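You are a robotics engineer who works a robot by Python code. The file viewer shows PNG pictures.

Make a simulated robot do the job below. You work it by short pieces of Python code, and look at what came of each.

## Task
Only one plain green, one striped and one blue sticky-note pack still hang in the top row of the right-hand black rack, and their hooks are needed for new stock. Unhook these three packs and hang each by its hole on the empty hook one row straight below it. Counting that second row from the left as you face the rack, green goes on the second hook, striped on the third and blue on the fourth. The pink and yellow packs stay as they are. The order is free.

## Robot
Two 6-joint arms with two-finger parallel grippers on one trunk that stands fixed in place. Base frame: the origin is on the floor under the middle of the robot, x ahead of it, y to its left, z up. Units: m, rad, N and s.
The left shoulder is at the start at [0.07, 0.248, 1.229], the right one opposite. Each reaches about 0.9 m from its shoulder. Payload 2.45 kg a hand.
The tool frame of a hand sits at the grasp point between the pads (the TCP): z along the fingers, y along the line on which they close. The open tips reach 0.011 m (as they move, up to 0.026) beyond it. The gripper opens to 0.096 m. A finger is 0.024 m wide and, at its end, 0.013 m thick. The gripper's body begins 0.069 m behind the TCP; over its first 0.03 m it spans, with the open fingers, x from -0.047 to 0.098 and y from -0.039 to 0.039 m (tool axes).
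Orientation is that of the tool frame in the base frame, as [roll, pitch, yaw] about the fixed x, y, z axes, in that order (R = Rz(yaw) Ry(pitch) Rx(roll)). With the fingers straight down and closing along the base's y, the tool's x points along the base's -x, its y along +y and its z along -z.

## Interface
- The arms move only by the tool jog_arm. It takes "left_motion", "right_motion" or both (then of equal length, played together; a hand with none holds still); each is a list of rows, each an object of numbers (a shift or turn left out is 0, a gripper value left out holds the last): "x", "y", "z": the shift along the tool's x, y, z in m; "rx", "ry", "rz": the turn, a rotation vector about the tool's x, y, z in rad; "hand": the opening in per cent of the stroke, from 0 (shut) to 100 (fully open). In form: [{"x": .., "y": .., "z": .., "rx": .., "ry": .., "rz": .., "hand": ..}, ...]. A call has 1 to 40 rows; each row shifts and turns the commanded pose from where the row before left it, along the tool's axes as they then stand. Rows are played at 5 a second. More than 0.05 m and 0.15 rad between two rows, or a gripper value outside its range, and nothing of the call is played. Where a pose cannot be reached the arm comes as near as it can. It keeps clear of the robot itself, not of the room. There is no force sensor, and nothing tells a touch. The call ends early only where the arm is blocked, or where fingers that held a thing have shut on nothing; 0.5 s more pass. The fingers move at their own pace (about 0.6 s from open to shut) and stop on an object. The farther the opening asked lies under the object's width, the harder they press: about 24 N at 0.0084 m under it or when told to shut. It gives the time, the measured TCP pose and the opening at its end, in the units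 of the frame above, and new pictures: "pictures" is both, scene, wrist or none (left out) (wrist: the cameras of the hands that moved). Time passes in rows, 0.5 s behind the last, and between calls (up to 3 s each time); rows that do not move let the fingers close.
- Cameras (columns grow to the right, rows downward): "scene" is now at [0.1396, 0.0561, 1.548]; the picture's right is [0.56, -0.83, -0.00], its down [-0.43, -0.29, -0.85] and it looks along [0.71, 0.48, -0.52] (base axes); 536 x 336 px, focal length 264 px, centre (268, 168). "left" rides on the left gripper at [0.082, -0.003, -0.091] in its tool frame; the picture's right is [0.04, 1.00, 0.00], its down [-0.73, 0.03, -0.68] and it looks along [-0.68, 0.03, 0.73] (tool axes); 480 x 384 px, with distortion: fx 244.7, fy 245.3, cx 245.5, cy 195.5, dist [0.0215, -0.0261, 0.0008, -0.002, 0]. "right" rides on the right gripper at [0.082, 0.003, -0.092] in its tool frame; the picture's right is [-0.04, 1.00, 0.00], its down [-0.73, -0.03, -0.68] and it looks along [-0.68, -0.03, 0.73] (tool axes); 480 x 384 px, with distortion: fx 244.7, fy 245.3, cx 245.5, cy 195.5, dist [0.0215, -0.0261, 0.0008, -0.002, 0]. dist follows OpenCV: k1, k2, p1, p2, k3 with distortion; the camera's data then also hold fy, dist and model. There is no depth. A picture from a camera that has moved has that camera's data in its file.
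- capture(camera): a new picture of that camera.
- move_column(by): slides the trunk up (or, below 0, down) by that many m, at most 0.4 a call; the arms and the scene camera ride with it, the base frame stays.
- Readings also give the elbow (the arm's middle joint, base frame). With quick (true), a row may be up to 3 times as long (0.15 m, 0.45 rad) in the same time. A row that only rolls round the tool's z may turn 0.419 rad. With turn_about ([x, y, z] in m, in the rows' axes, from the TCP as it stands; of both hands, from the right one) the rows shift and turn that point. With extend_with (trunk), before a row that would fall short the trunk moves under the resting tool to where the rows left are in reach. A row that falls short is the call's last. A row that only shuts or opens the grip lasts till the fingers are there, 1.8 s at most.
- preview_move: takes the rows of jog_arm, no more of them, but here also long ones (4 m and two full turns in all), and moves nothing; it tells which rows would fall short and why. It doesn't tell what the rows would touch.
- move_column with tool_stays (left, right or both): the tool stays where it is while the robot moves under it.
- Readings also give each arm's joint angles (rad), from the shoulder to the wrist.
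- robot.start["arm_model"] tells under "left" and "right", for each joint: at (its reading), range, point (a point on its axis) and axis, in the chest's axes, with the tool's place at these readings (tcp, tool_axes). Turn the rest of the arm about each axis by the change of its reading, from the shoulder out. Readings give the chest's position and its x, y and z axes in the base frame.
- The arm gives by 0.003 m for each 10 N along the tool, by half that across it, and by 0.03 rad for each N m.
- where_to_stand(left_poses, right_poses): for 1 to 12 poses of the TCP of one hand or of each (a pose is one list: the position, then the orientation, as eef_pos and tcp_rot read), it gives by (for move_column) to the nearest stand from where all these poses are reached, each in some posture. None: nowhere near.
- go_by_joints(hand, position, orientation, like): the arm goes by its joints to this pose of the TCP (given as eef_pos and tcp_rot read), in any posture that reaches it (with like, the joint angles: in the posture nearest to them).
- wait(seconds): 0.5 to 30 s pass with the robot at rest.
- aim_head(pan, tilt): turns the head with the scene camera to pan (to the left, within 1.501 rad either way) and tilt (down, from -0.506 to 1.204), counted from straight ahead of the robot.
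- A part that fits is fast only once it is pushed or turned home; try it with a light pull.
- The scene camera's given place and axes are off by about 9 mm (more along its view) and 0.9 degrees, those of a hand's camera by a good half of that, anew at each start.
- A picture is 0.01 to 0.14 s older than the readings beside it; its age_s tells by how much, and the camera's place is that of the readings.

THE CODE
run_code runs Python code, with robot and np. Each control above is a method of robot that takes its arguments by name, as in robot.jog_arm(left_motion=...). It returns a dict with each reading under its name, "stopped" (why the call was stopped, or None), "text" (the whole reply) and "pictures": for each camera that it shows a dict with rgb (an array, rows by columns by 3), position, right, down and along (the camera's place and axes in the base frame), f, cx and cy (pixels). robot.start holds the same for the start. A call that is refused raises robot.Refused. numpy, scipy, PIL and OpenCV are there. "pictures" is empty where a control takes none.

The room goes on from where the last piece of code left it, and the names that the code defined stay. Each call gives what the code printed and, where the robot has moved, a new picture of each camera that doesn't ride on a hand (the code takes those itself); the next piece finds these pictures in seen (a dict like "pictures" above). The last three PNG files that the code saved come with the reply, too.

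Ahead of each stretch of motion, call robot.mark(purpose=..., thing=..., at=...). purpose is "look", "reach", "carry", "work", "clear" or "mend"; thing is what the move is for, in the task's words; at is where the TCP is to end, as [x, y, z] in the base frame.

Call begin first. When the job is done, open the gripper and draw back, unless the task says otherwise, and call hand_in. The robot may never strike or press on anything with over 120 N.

Request:
begin()

```text
The code runs in /workdir/runs/start0.
clock: 0.0
left_eef_pos: [0.5637, 0.2487, 1.3206]
left_tcp_rot: [-3.142, -0.002, -3.141]
left_finger_gap: 0.0959
left_joint angles: [2.735, 0.0, 0.0, 1.367, 0.0, -1.365, 0.0]
left_elbow: [0.2476, 0.2495, 1.5614]
right_eef_pos: [0.5636, -0.2479, 1.3242]
right_tcp_rot: [3.141, -0.003, -3.14]
right_finger_gap: 0.0961
right_joint angles: [2.735, 0.0, 0.0, 1.36, 0.0, -1.372, 0.0]
right_elbow: [0.2465, -0.2493, 1.5649]
trunk travel left (down, up): [-0.714, 0.126]
chest position: [0.0054, -0.0011, 1.2308]
chest axes: [[1.0, 0.0, -0.0037], [0.0, 1.0, 0.0], [0.0037, 0.0, 1.0]]
head pan, tilt: [0.59, 0.543]
at 0 s; pictures: scene
```

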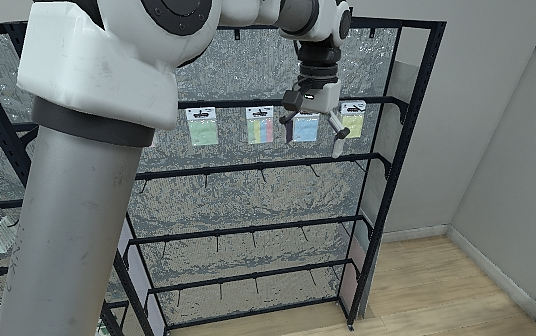

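```python
import numpy as np, cv2
from PIL import Image
s=robot.start
for k,v in s.items():
    if k!='pictures': print(k, v)
print({k:{kk:vv for kk,vv in v.items() if kk!='rgb'} for k,v in s['pictures'].items()})
def save(p,name,sc=2,crop=None):
    im=p['rgb']
    if crop is not None: im=im[crop[1]:crop[3],crop[0]:crop[2]]
    im=cv2.resize(im,None,fx=sc,fy=sc,interpolation=cv2.INTER_CUBIC)
    Image.fromarray(im).save(name)
for c in ['scene','left','right']:
    r=robot.capture(camera=c)
    p=r['pictures'][c]
    print({kk:vv for kk,vv in p.items() if kk!='rgb'})
    save(p,c+'.png',3 if c=='scene' else 2)
```

```text
stopped None
text clock: 0.0
left_eef_pos: [0.5637, 0.2487, 1.3206]
left_tcp_rot: [-3.142, -0.002, -3.141]
left_finger_gap: 0.0959
left_joint angles: [2.735, 0.0, 0.0, 1.367, 0.0, -1.365, 0.0]
left_elbow: [0.2476, 0.2495, 1.5614]
right_eef_pos: [0.5636, -0.2479, 1.3242]
right_tcp_rot: [3.141, -0.003, -3.14]
right_finger_gap: 0.0961
right_joint angles: [2.735, 0.0, 0.0, 1.36, 0.0, -1.372, 0.0]
right_elbow: [0.2465, -0.2493, 1.5649]
trunk travel left (down, up): [-0.714, 0.126]
chest position: [0.0054, -0.0011, 1.2308]
chest axes: [[1.0, 0.0, -0.0037], [0.0, 1.0, 0.0], [0.0037, 0.0, 1.0]]
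head pan, tilt: [0.59, 0.543]
clock 0.0
left_eef_pos [0.5637, 0.2487, 1.3206]
left_tcp_rot [-3.142, -0.002, -3.141]
left_finger_gap 0.0959
left_joint angles [2.735, 0.0, 0.0, 1.367, 0.0, -1.365, 0.0]
left_elbow [0.2476, 0.2495, 1.5614]
right_eef_pos [0.5636, -0.2479, 1.3242]
right_tcp_rot [3.141, -0.003, -3.14]
right_finger_gap 0.0961
right_joint angles [2.735, 0.0, 0.0, 1.36, 0.0, -1.372, 0.0]
right_elbow [0.2465, -0.2493, 1.5649]
trunk travel left (down, up) [-0.714, 0.126]
chest position [0.0054, -0.0011, 1.2308]
chest axes [[1.0, 0.0, -0.0037], [0.0, 1.0, 0.0], [0.0037, 0.0, 1.0]]
head pan, tilt [0.59, 0.543]
arm_model {'left': {'at': [2.73441, 0.00017, 0.0, 1.36712, 0.0, -1.36467, 0.0], 'range': [[-1.15192, 2.96706], [-0.40143, 2.56563], [0.0, 0.0], [0.03491, 2.51327], [-2.86234, 2.86234], [-2.00713, 2.00713], [-3.00197, 3.00197]], 'point': [[0.0655, 0.1759, 0.0005], [0.0655, 0.2482, 0.0005], [0.1098, 0.2482, 0.1042], [0.2416, 0.2482, 0.3339], [0.3453, 0.2482, 0.3445], [0.5527, 0.2482, 0.3025], [0.5531, 0.2482, 0.2475]], 'axis': [[0.0, -1.0, 0.0], [-0.9197, 0.0, 0.3927], [0.0, 0.0, 0.0], [0.0, 1.0, -0.0001], [-0.9801, 0.0, 0.1985], [0.0, -1.0, 0.0], [-0.0063, 0.0, 1.0]], 'slides': [False, False, False, False, False, False, False], 'tcp': [0.5541, 0.2482, 0.0959], 'tool_axes': [[-1.0, 0.0, -0.0063], [0.0, 1.0, 0.0], [0.0063, 0.0, -1.0]]}, 'right': {'at': [2.73511, 0.0, 0.0, 1.36031, 0.0, -1.372, 0.0], 'range': [[-1.15192, 2.96706], [-0.40143, 2.56563], [0.0, 0.0], [0.03491, 2.51327], [-2.86234, 2.86234], [-2.00713, 2.00713], [-3.00197, 3.00197]], 'point': [[0.0655, -0.1759, 0.0005], [0.0655, -0.2483, 0.0005], [0.1097, -0.2483, 0.1042], [0.2413, -0.2483, 0.334], [0.345, -0.2483, 0.3454], [0.5527, -0.2483, 0.305], [0.5531, -0.2483, 0.25]], 'axis': [[0.0, -1.0, 0.0], [0.92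, 0.0, -0.392], [0.0, 0.0, 0.0], [0.0, 1.0, 0.0001], [0.9816, 0.0, -0.1912], [0.0, -1.0, 0.0], [0.0064, 0.0, -1.0]], 'slides': [False, False, False, False, False, False, False], 'tcp': [0.554, -0.2483, 0.0984], 'tool_axes': [[-1.0, 0.0, -0.0064], [0.0, 1.0, 0.0], [0.0064, 0.0, -1.0]]}}
{'scene': {'position': array([0.1396, 0.0561, 1.548 ]), 'right': array([ 0.5561, -0.8311, -0.002 ]), 'down': array([-0.4324, -0.2873, -0.8547]), 'along': array([ 0.7097,  0.4762, -0.5192]), 'f': 263.5, 'cx': 268.0, 'cy': 168.0, 'age_s': 0.049}, 'right': {'position': array([ 0.4825, -0.2438,  1.4151]), 'right': array([ 0.0396,  0.9992, -0.    ]), 'down': array([ 0.7336, -0.029 ,  0.679 ]), 'along': array([ 0.6784, -0.0269, -0.7342]), 'f': 244.7, 'cx': 245.5, 'cy': 195.5, 'fy': 245.3, 'dist': array([ 0.0215, -0.0261,  0.0008, -0.002 ,  0.    ]), 'model': 'radial', 'age_s': 0.037}, 'left': {'position': array([0.4815, 0.2459, 1.4124]), 'right': array([-4.000e-02,  9.992e-01,  9.000e-04]), 'down': array([0.7339, 0.0288, 0.6787]), 'along': array([ 0.678 ,  0.0278, -0.7345]), 'f': 244.7, 'cx': 245.5, 'cy': 195.5, 'fy': 245.3, 'dist': array([ 0.0215, -0.0261,  0.0008, -0.002 ,  0.    ]), 'model': 'radial', 'age_s': 0.027}}
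{'position': array([0.1396, 0.0561, 1.548 ]), 'right': array([ 0.5561, -0.8311, -0.002 ]), 'down': array([-0.4325, -0.2873, -0.8547]), 'along': array([ 0.7097,  0.4762, -0.5192]), 'f': 263.5, 'cx': 268.0, 'cy': 168.0, 'age_s': 0.026}
{'position': array([0.4817, 0.2462, 1.4128]), 'right': array([-4.000e-02,  9.992e-01,  9.000e-04]), 'down': array([0.7346, 0.0288, 0.6779]), 'along': array([ 0.6773,  0.0277, -0.7352]), 'f': 244.7, 'cx': 245.5, 'cy': 195.5, 'fy': 245.3, 'dist': array([ 0.0215, -0.0261,  0.0008, -0.002 ,  0.    ]), 'model': 'radial', 'age_s': 0.037}
{'position': array([ 0.4827, -0.2435,  1.4155]), 'right': array([ 3.960e-02,  9.992e-01, -1.000e-04]), 'down': array([ 0.7343, -0.029 ,  0.6783]), 'along': array([ 0.6777, -0.0269, -0.7349]), 'f': 244.7, 'cx': 245.5, 'cy': 195.5, 'fy': 245.3, 'dist': array([ 0.0215, -0.0261,  0.0008, -0.002 ,  0.    ]), 'model': 'radial', 'age_s': 0.047}
at 3 s; pictures: scene.png, left.png, right.png
```

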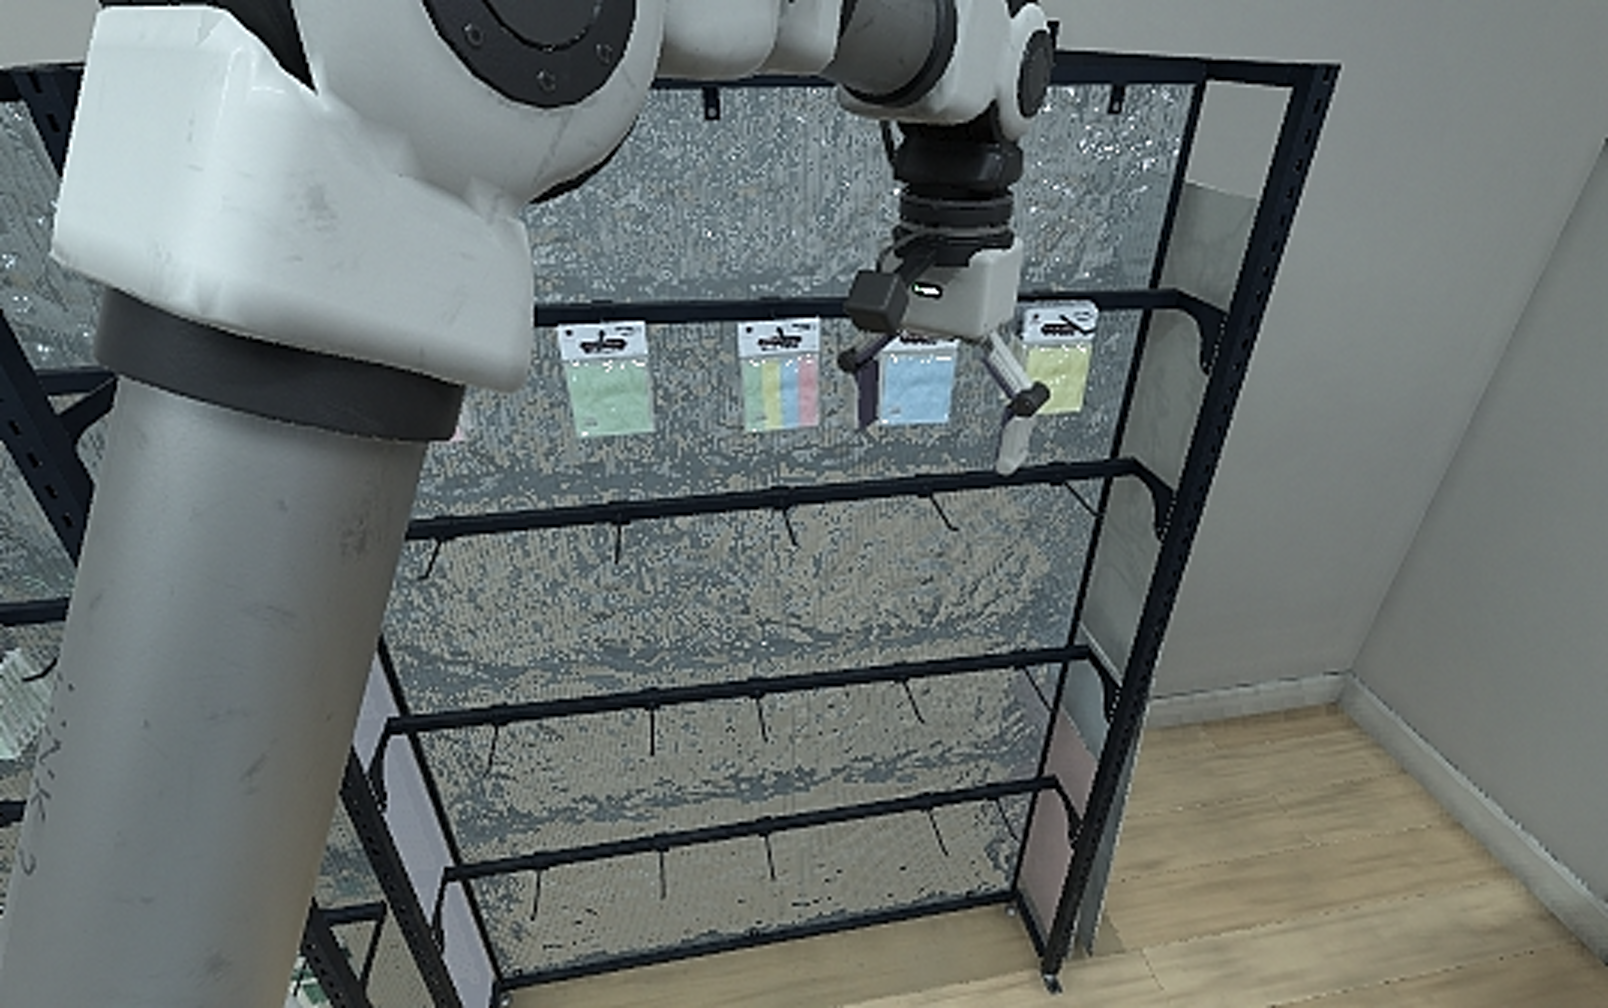

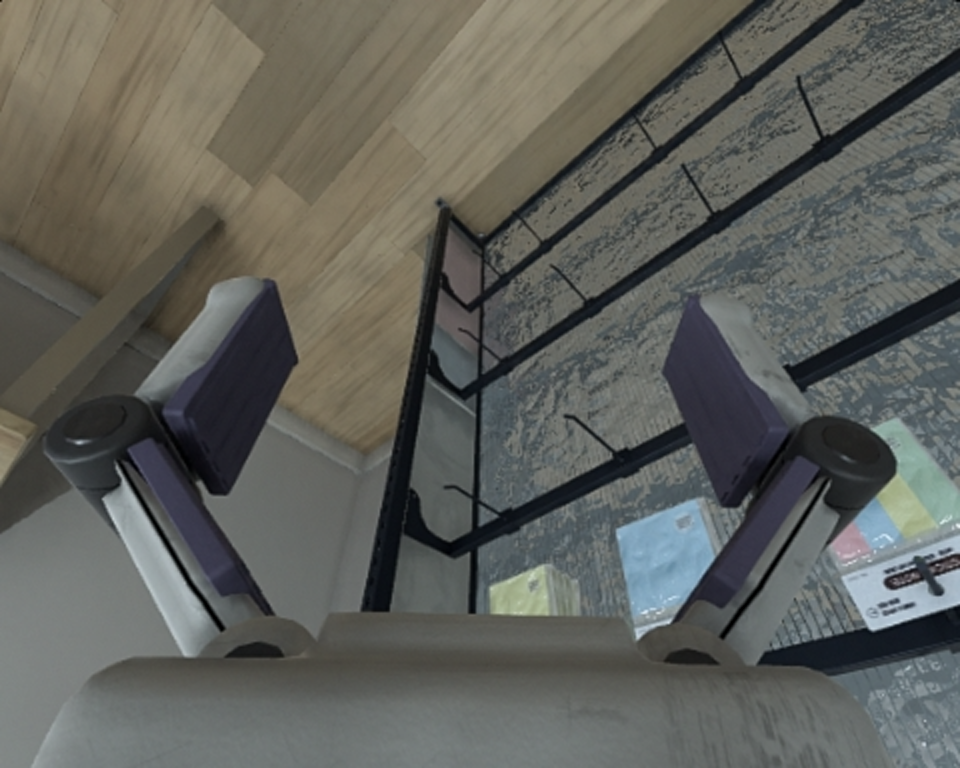

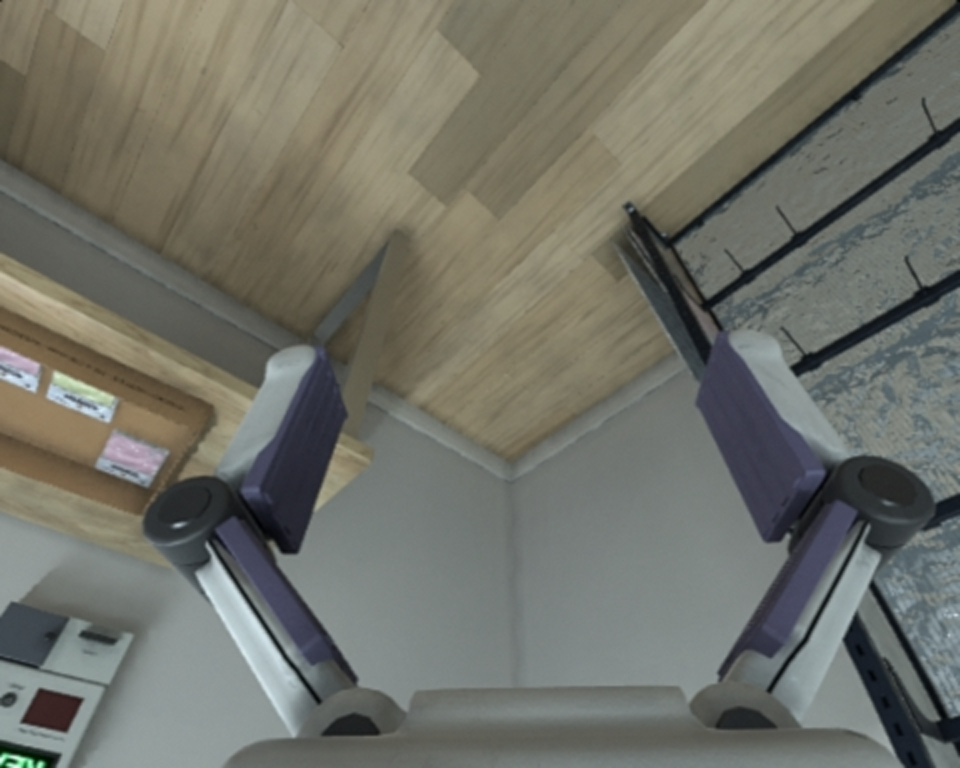

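```python
from scipy.spatial.transform import Rotation as Rot
P0={}
for c in ['scene','left','right']:
    ims=[]
    for i in range(4):
        p=robot.capture(camera=c)['pictures'][c]; ims.append(p['rgb'].astype(float))
    p=dict(p); p['rgb']=np.mean(ims,0).round().astype(np.uint8); P0[c]=p
def grid(p,name,crop,sc=6,step=10,gain=1.0,pts=None):
    im=p['rgb'][crop[1]:crop[3],crop[0]:crop[2]]
    im=np.clip(im.astype(float)*gain,0,255).astype(np.uint8)
    im=cv2.resize(im,None,fx=sc,fy=sc,interpolation=cv2.INTER_CUBIC)
    im=np.ascontiguousarray(im)
    for x in range((crop[0]//step+1)*step,crop[2],step):
        X=int((x-crop[0]+0.5)*sc); cv2.line(im,(X,0),(X,8),(255,255,0),1); cv2.putText(im,str(x),(X-12,20),0,0.4,(255,255,0),1)
    for y in range((crop[1]//step+1)*step,crop[3],step):
        Y=int((y-crop[1]+0.5)*sc); cv2.line(im,(0,Y),(8,Y),(255,255,0),1); cv2.putText(im,str(y),(10,Y+4),0,0.4,(255,255,0),1)
    if pts is not None:
        for (u,v) in pts:
            cv2.circle(im,(int(round((u-crop[0]+0.5)*sc)),int(round((v-crop[1]+0.5)*sc))),3,(255,0,0),1)
    Image.fromarray(im).save(name)
grid(P0['scene'],'a.png',(130,90,270,200),sc=9)
grid(P0['scene'],'b.png',(250,90,390,200),sc=9)
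grid(P0['left'],'c.png',(200,150,480,350),sc=5,step=20,gain=1.3)
```

```text
at 3 s; pictures: a.png, b.png, c.png
```

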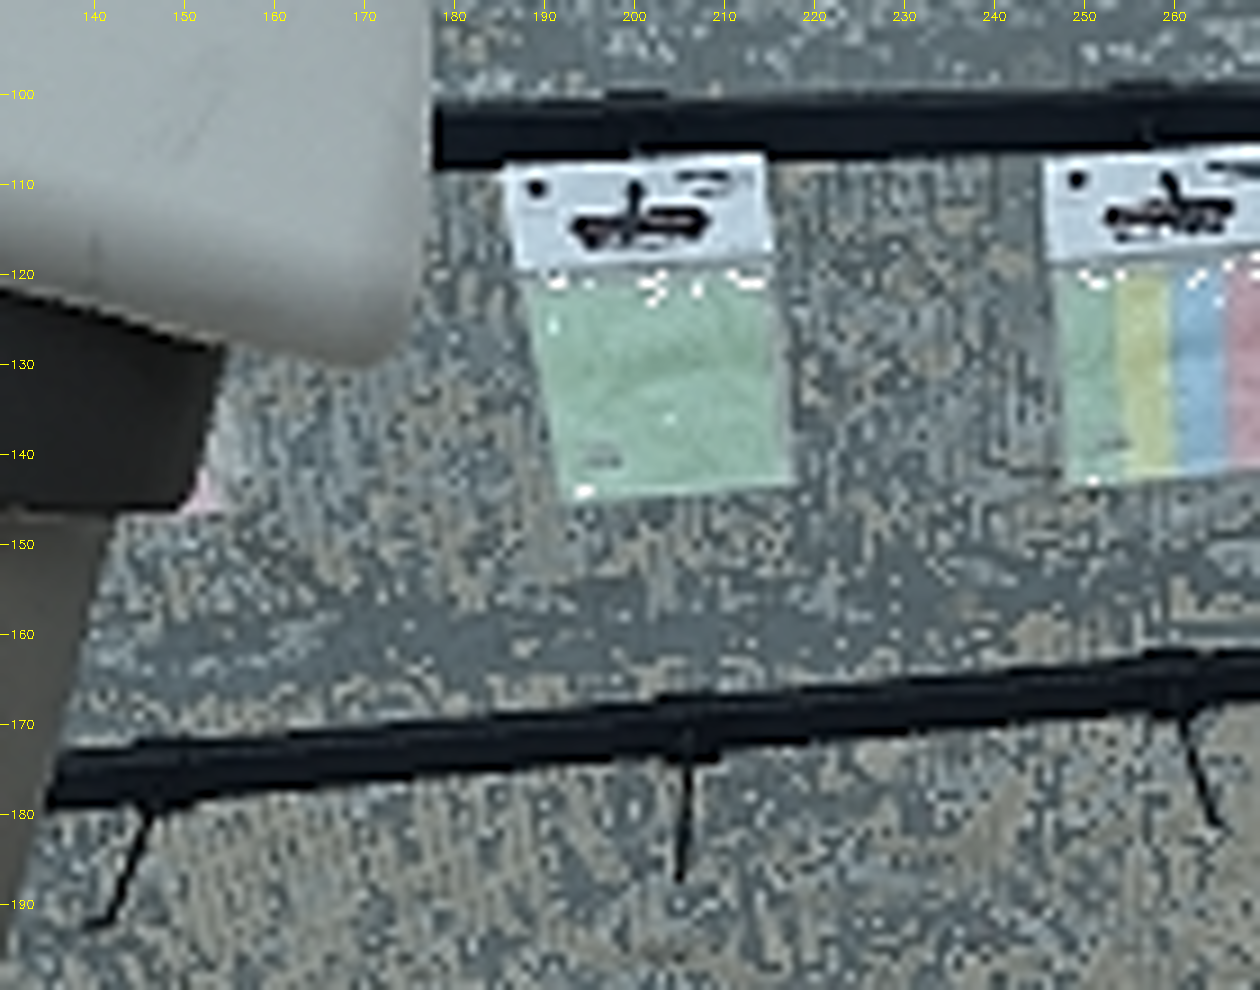

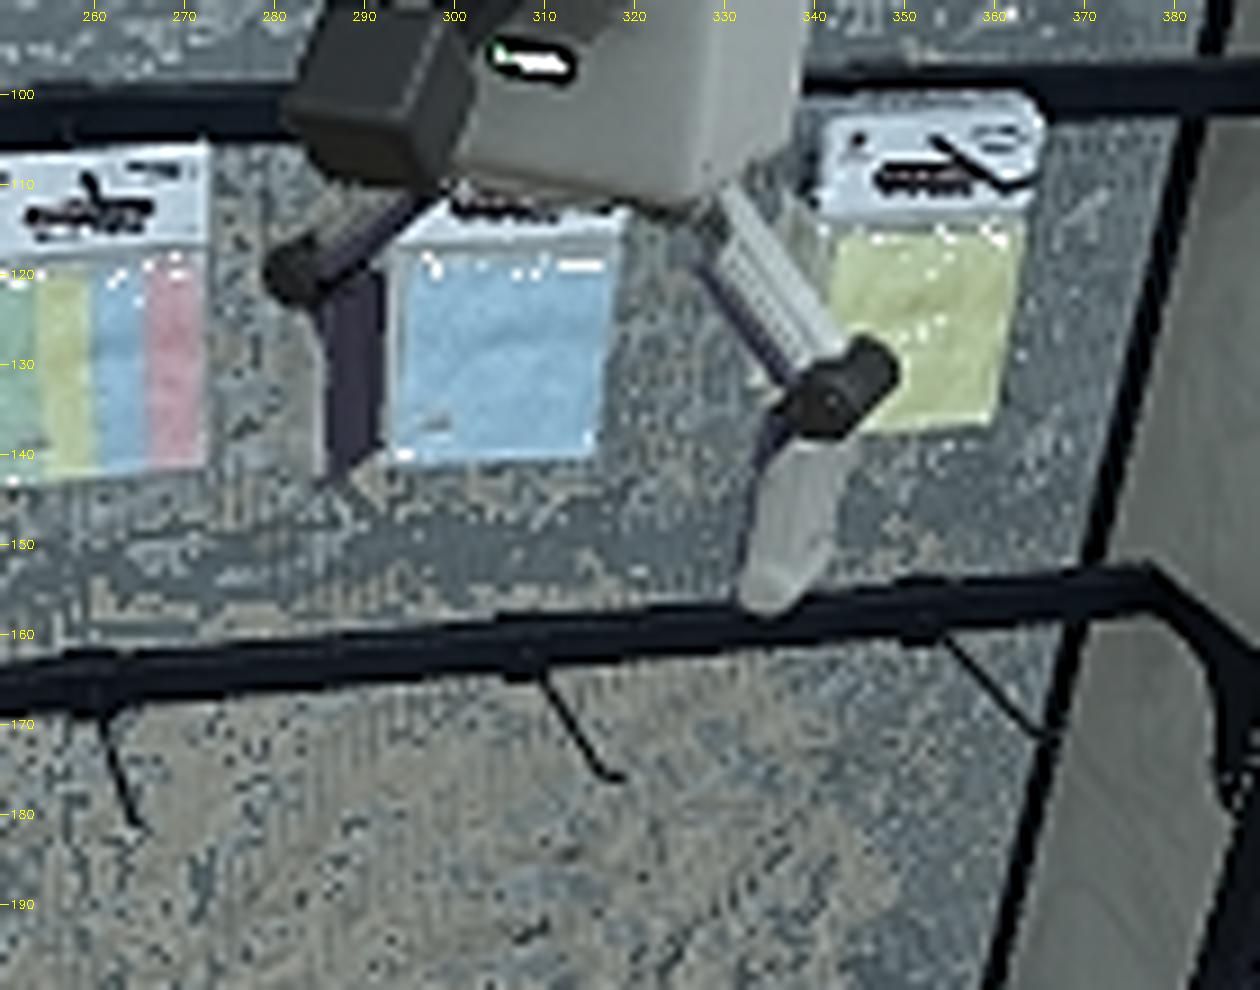

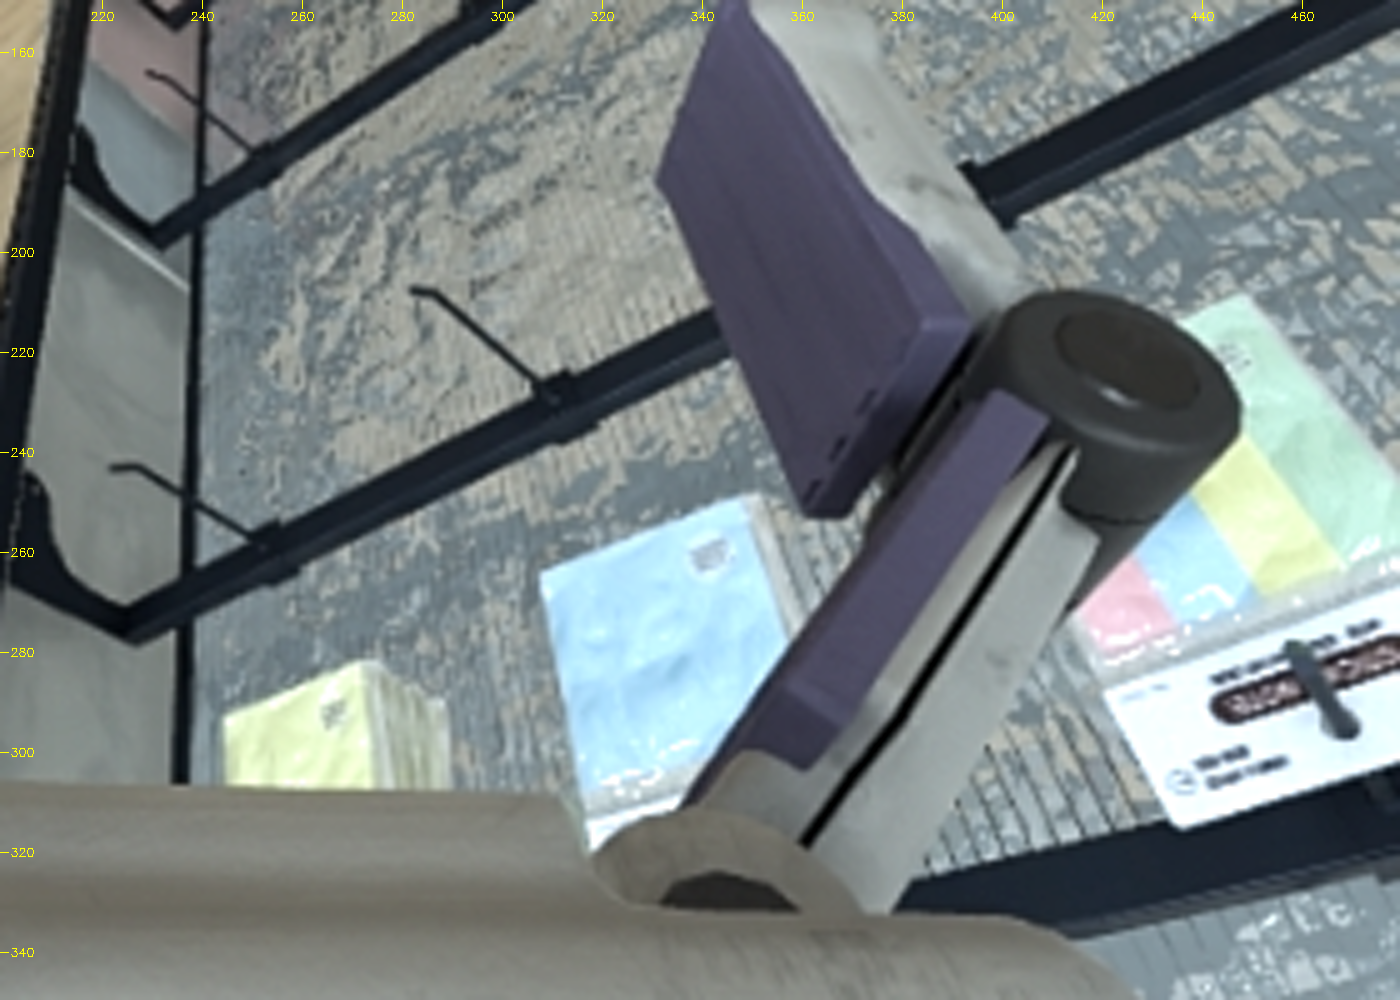

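```python
def ray(p,u,v):
    if 'dist' in p:
        K=np.array([[p['f'],0,p['cx']],[0,p['fy'],p['cy']],[0,0,1]])
        x,y=cv2.undistortPoints(np.array([[[u,v]]],float),K,np.array(p['dist'])).ravel()
    else: x,y=(u-p['cx'])/p['f'],(v-p['cy'])/p['f']
    d=x*np.array(p['right'])+y*np.array(p['down'])+np.array(p['along'])
    return np.array(p['position']),d/np.linalg.norm(d)
def proj(p,X):
    X=np.atleast_2d(X)-p['position']
    c=np.stack([X@p['right'],X@p['down'],X@p['along']],1)
    if 'dist' in p:
        K=np.array([[p['f'],0,p['cx']],[0,p['fy'],p['cy']],[0,0,1]])
        return cv2.projectPoints(c,np.zeros(3),np.zeros(3),K,np.array(p['dist']))[0].reshape(-1,2)
    return np.stack([p['cx']+p['f']*c[:,0]/c[:,2],p['cy']+p['f']*c[:,1]/c[:,2]],1)
def tri(*obs):
    A=np.zeros((3,3));b=np.zeros(3);rs=[ray(p,*uv) for p,uv in obs]
    for o,d in rs:
        M=np.eye(3)-np.outer(d,d);A+=M;b+=M@o
    X=np.linalg.solve(A,b)
    return X,[round(float(np.linalg.norm(np.cross(X-o,d))),4) for o,d in rs]
np.set_printoptions(precision=4,suppress=True,linewidth=160)
S,L=P0['scene'],P0['left']
for n,a,b in [('h4tip',(319,176),(282,207.5)),('h4bend',(316.5,175.7),(286,208)),('h4base',(308.5,162.5),(310,229)),('h5bend',(365.5,171.5),(226,243)),('h5base',(352.5,158.5),(252,259)),('barend',(377,153),(226,277)),
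 ('blueBR',(315.8,140.3),(307.5,264.5)),('blueBL',(293,141.3),(349,248.5)),('strBL',(248,143.7),(447,208.5)),('strTR',(272.7,105.3),(435,315.5)),('strhole',(259.3,109.5),(468.5,295.5)),('yelBR',(360,136.5),(244.3,292.7))]:
    print(n,*tri((S,a),(L,b)))
# bar direction
def onz(p,uv,z):
    o,d=ray(p,*uv);return o+d*(z-o[2])/d[2]
for a,b,z in [((136,176),(375,155),1.0),((180,104.7),(388,99.3),1.25)]:
    A,B=onz(S,a,z),onz(S,b,z);print(A,B,np.degrees(np.arctan2(*(B-A)[[1,0]])))
A,B=onz(L,(470,152),1.0),onz(L,(228,274),1.0);print(A,B,np.degrees(np.arctan2(*(B-A)[[1,0]])))
print(proj(S,[0.5637,0.2487,1.3206]),proj(L,[0.5637,0.2487,1.3206]))
```

```text
h4tip [0.8279 0.3262 1.0758] [0.0078, 0.0078]
h4bend [0.8329 0.3362 1.0711] [0.007, 0.007]
h4base [0.8904 0.3953 1.0755] [0.0078, 0.0078]
h5bend [0.9962 0.2147 1.0415] [0.0061, 0.0061]
h5base [1.067  0.2852 1.0404] [0.0057, 0.0057]
barend [1.1543 0.2144 1.0465] [0.0051, 0.0051]
blueBR [0.8824 0.3719 1.1693] [0.0078, 0.0078]
blueBL [0.7565 0.3908 1.2163] [0.0075, 0.0075]
strBL [0.6711 0.4821 1.2181] [0.0013, 0.0013]
strTR [0.6639 0.3941 1.3433] [0.0032, 0.0032]
strhole [0.671  0.439  1.3234] [0.0022, 0.0022]
yelBR [1.0378 0.2649 1.1497] [0.0053, 0.0053]
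[0.5606 0.9462 1.    ] [1.2369 0.2314 1.    ] -46.579302806262156
[0.737  0.8389 1.25  ] [1.2179 0.2291 1.25  ] -51.73602516339874
[0.7272 0.7026 1.    ] [1.2091 0.219  1.    ] -45.09503444575493
[[307.3249 145.0952]] [[243.7845 191.1401]]
at 3 s; pictures: none, as the robot has not moved
```

```python
def Rm(rpy): return Rot.from_euler('xyz',rpy).as_matrix()
r0=robot.capture(camera='left'); print(r0.keys()); print(r0['text'])
for h in ['left','right']:
    T=np.array(s[h+'_eef_pos']);R=Rm(s[h+'_tcp_rot'])
    pts=np.array([[x,y,0.011] for y in(-.048,.048) for x in (.012,-.012)])
    print(h,proj(s['pictures'][h],T+pts@R.T))
grid(P0['left'],'a.png',(0,100,480,384),sc=3,step=20,gain=1.5)
grid(P0['right'],'b.png',(0,100,480,384),sc=3,step=20,gain=1.5)
grid(P0['left'],'c.png',(200,0,480,200),sc=5,step=20,gain=1.5)
```

```text
dict_keys(['stopped', 'text', 'taken', 'pictures'])
taken
left [[148.4586 156.0169]
 [158.3054 192.026 ]
 [339.6246 162.3916]
 [327.0621 196.8933]]
right [[146.9306 161.6154]
 [160.3045 196.5938]
 [340.2096 155.1288]
 [330.6523 191.4817]]
at 3 s; pictures: a.png, b.png, c.png
```

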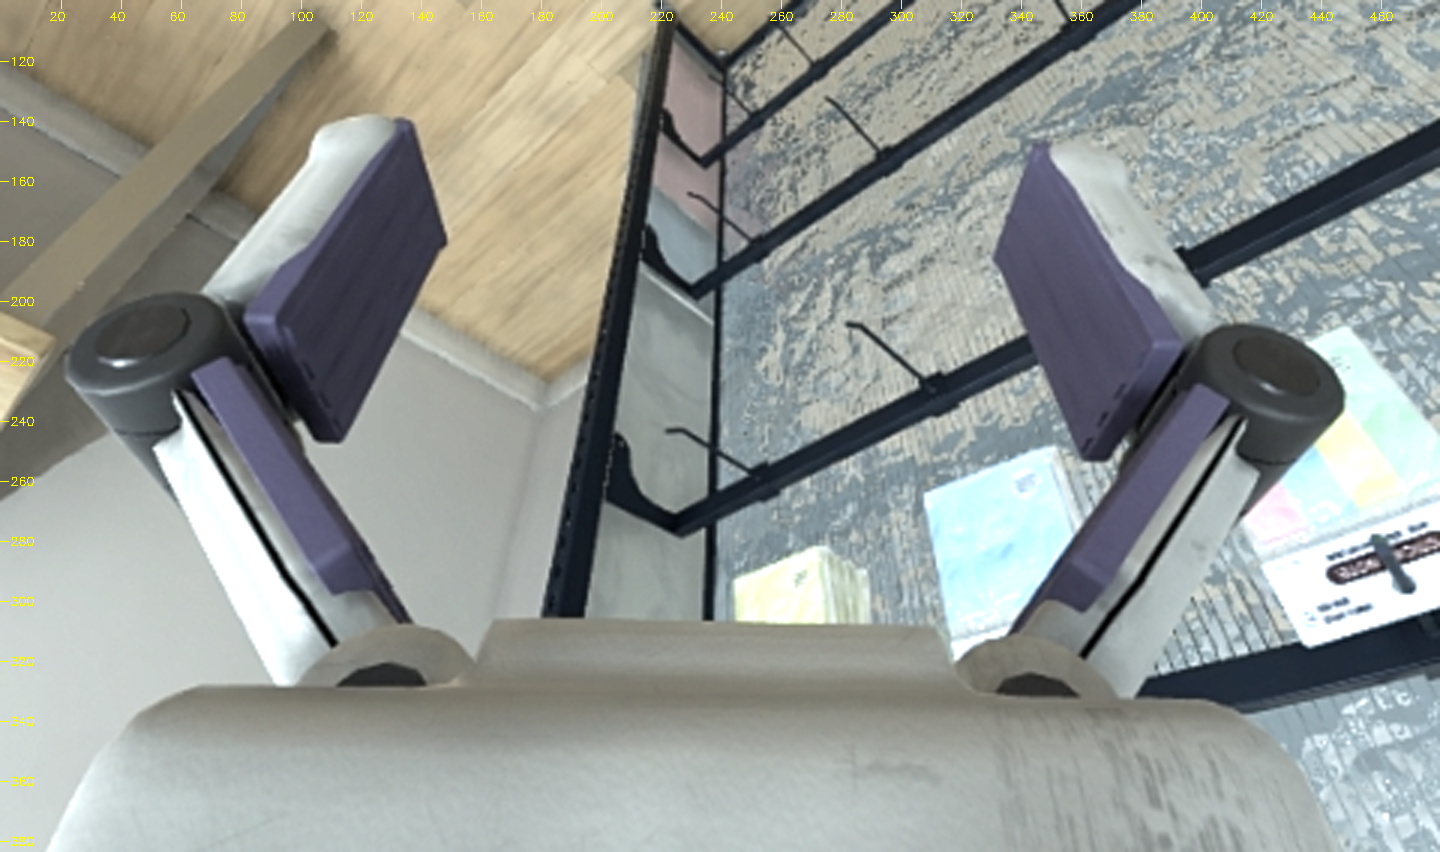

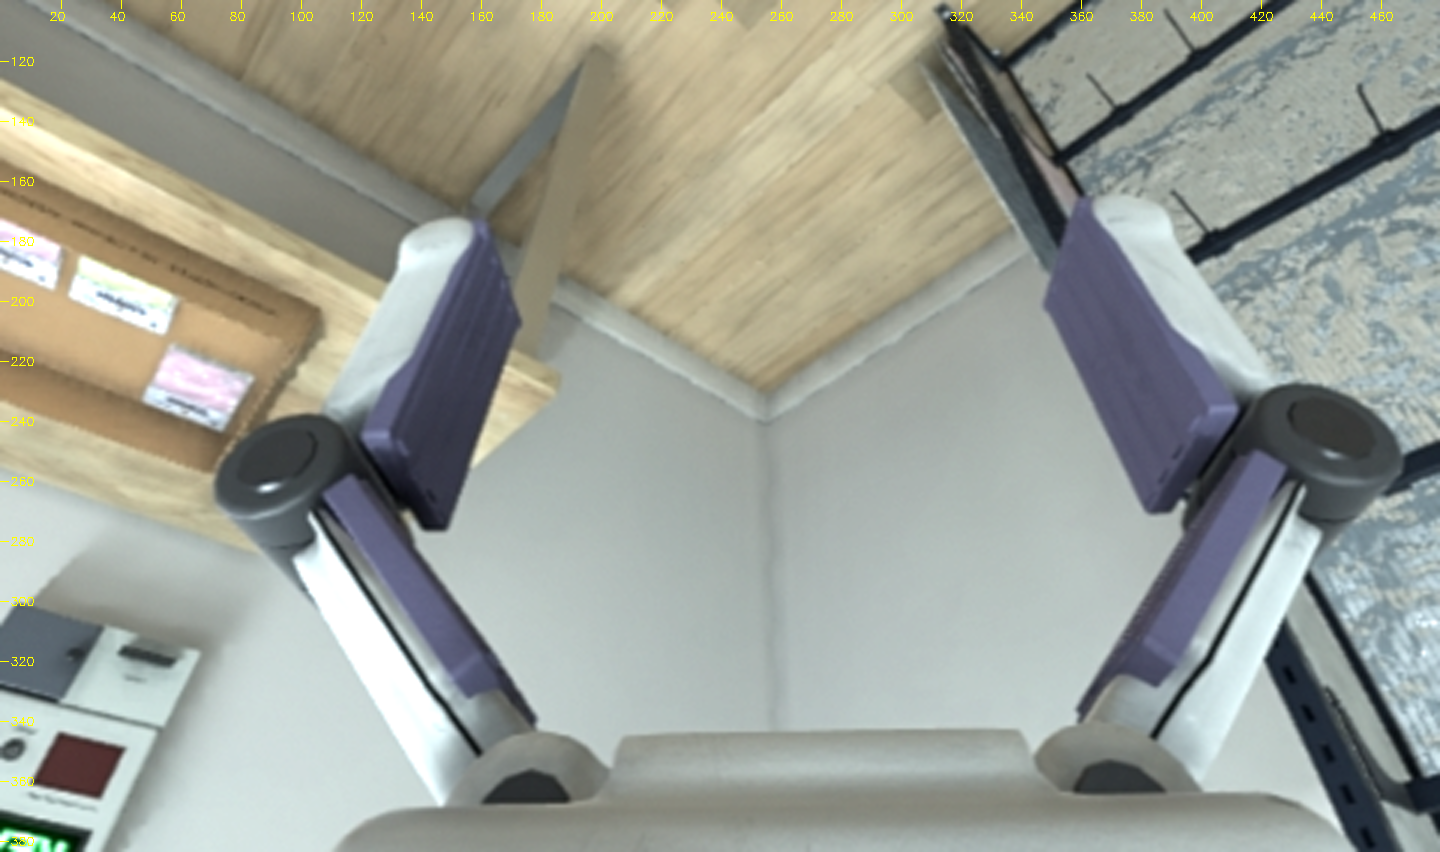

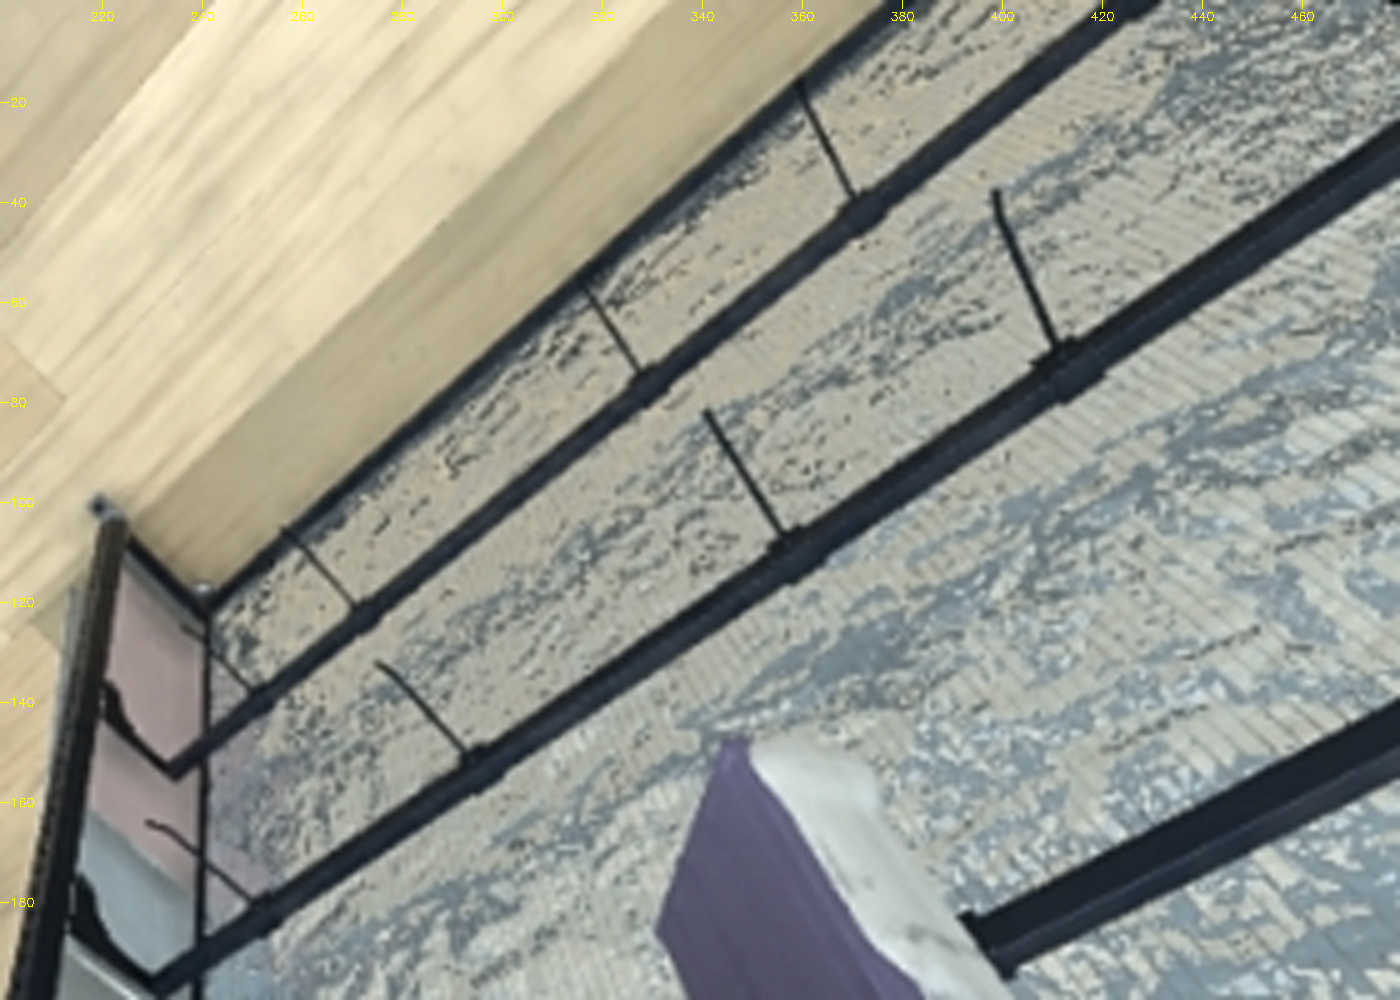

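```python
grid(P0['scene'],'a.png',(280,200,470,336),sc=7,step=10,gain=1.3)
grid(P0['right'],'b.png',(280,20,480,200),sc=6,step=10,gain=1.3)
grid(P0['scene'],'c.png',(110,200,300,336),sc=7,step=10,gain=1.3)
```

```text
at 3 s; pictures: a.png, b.png, c.png
```

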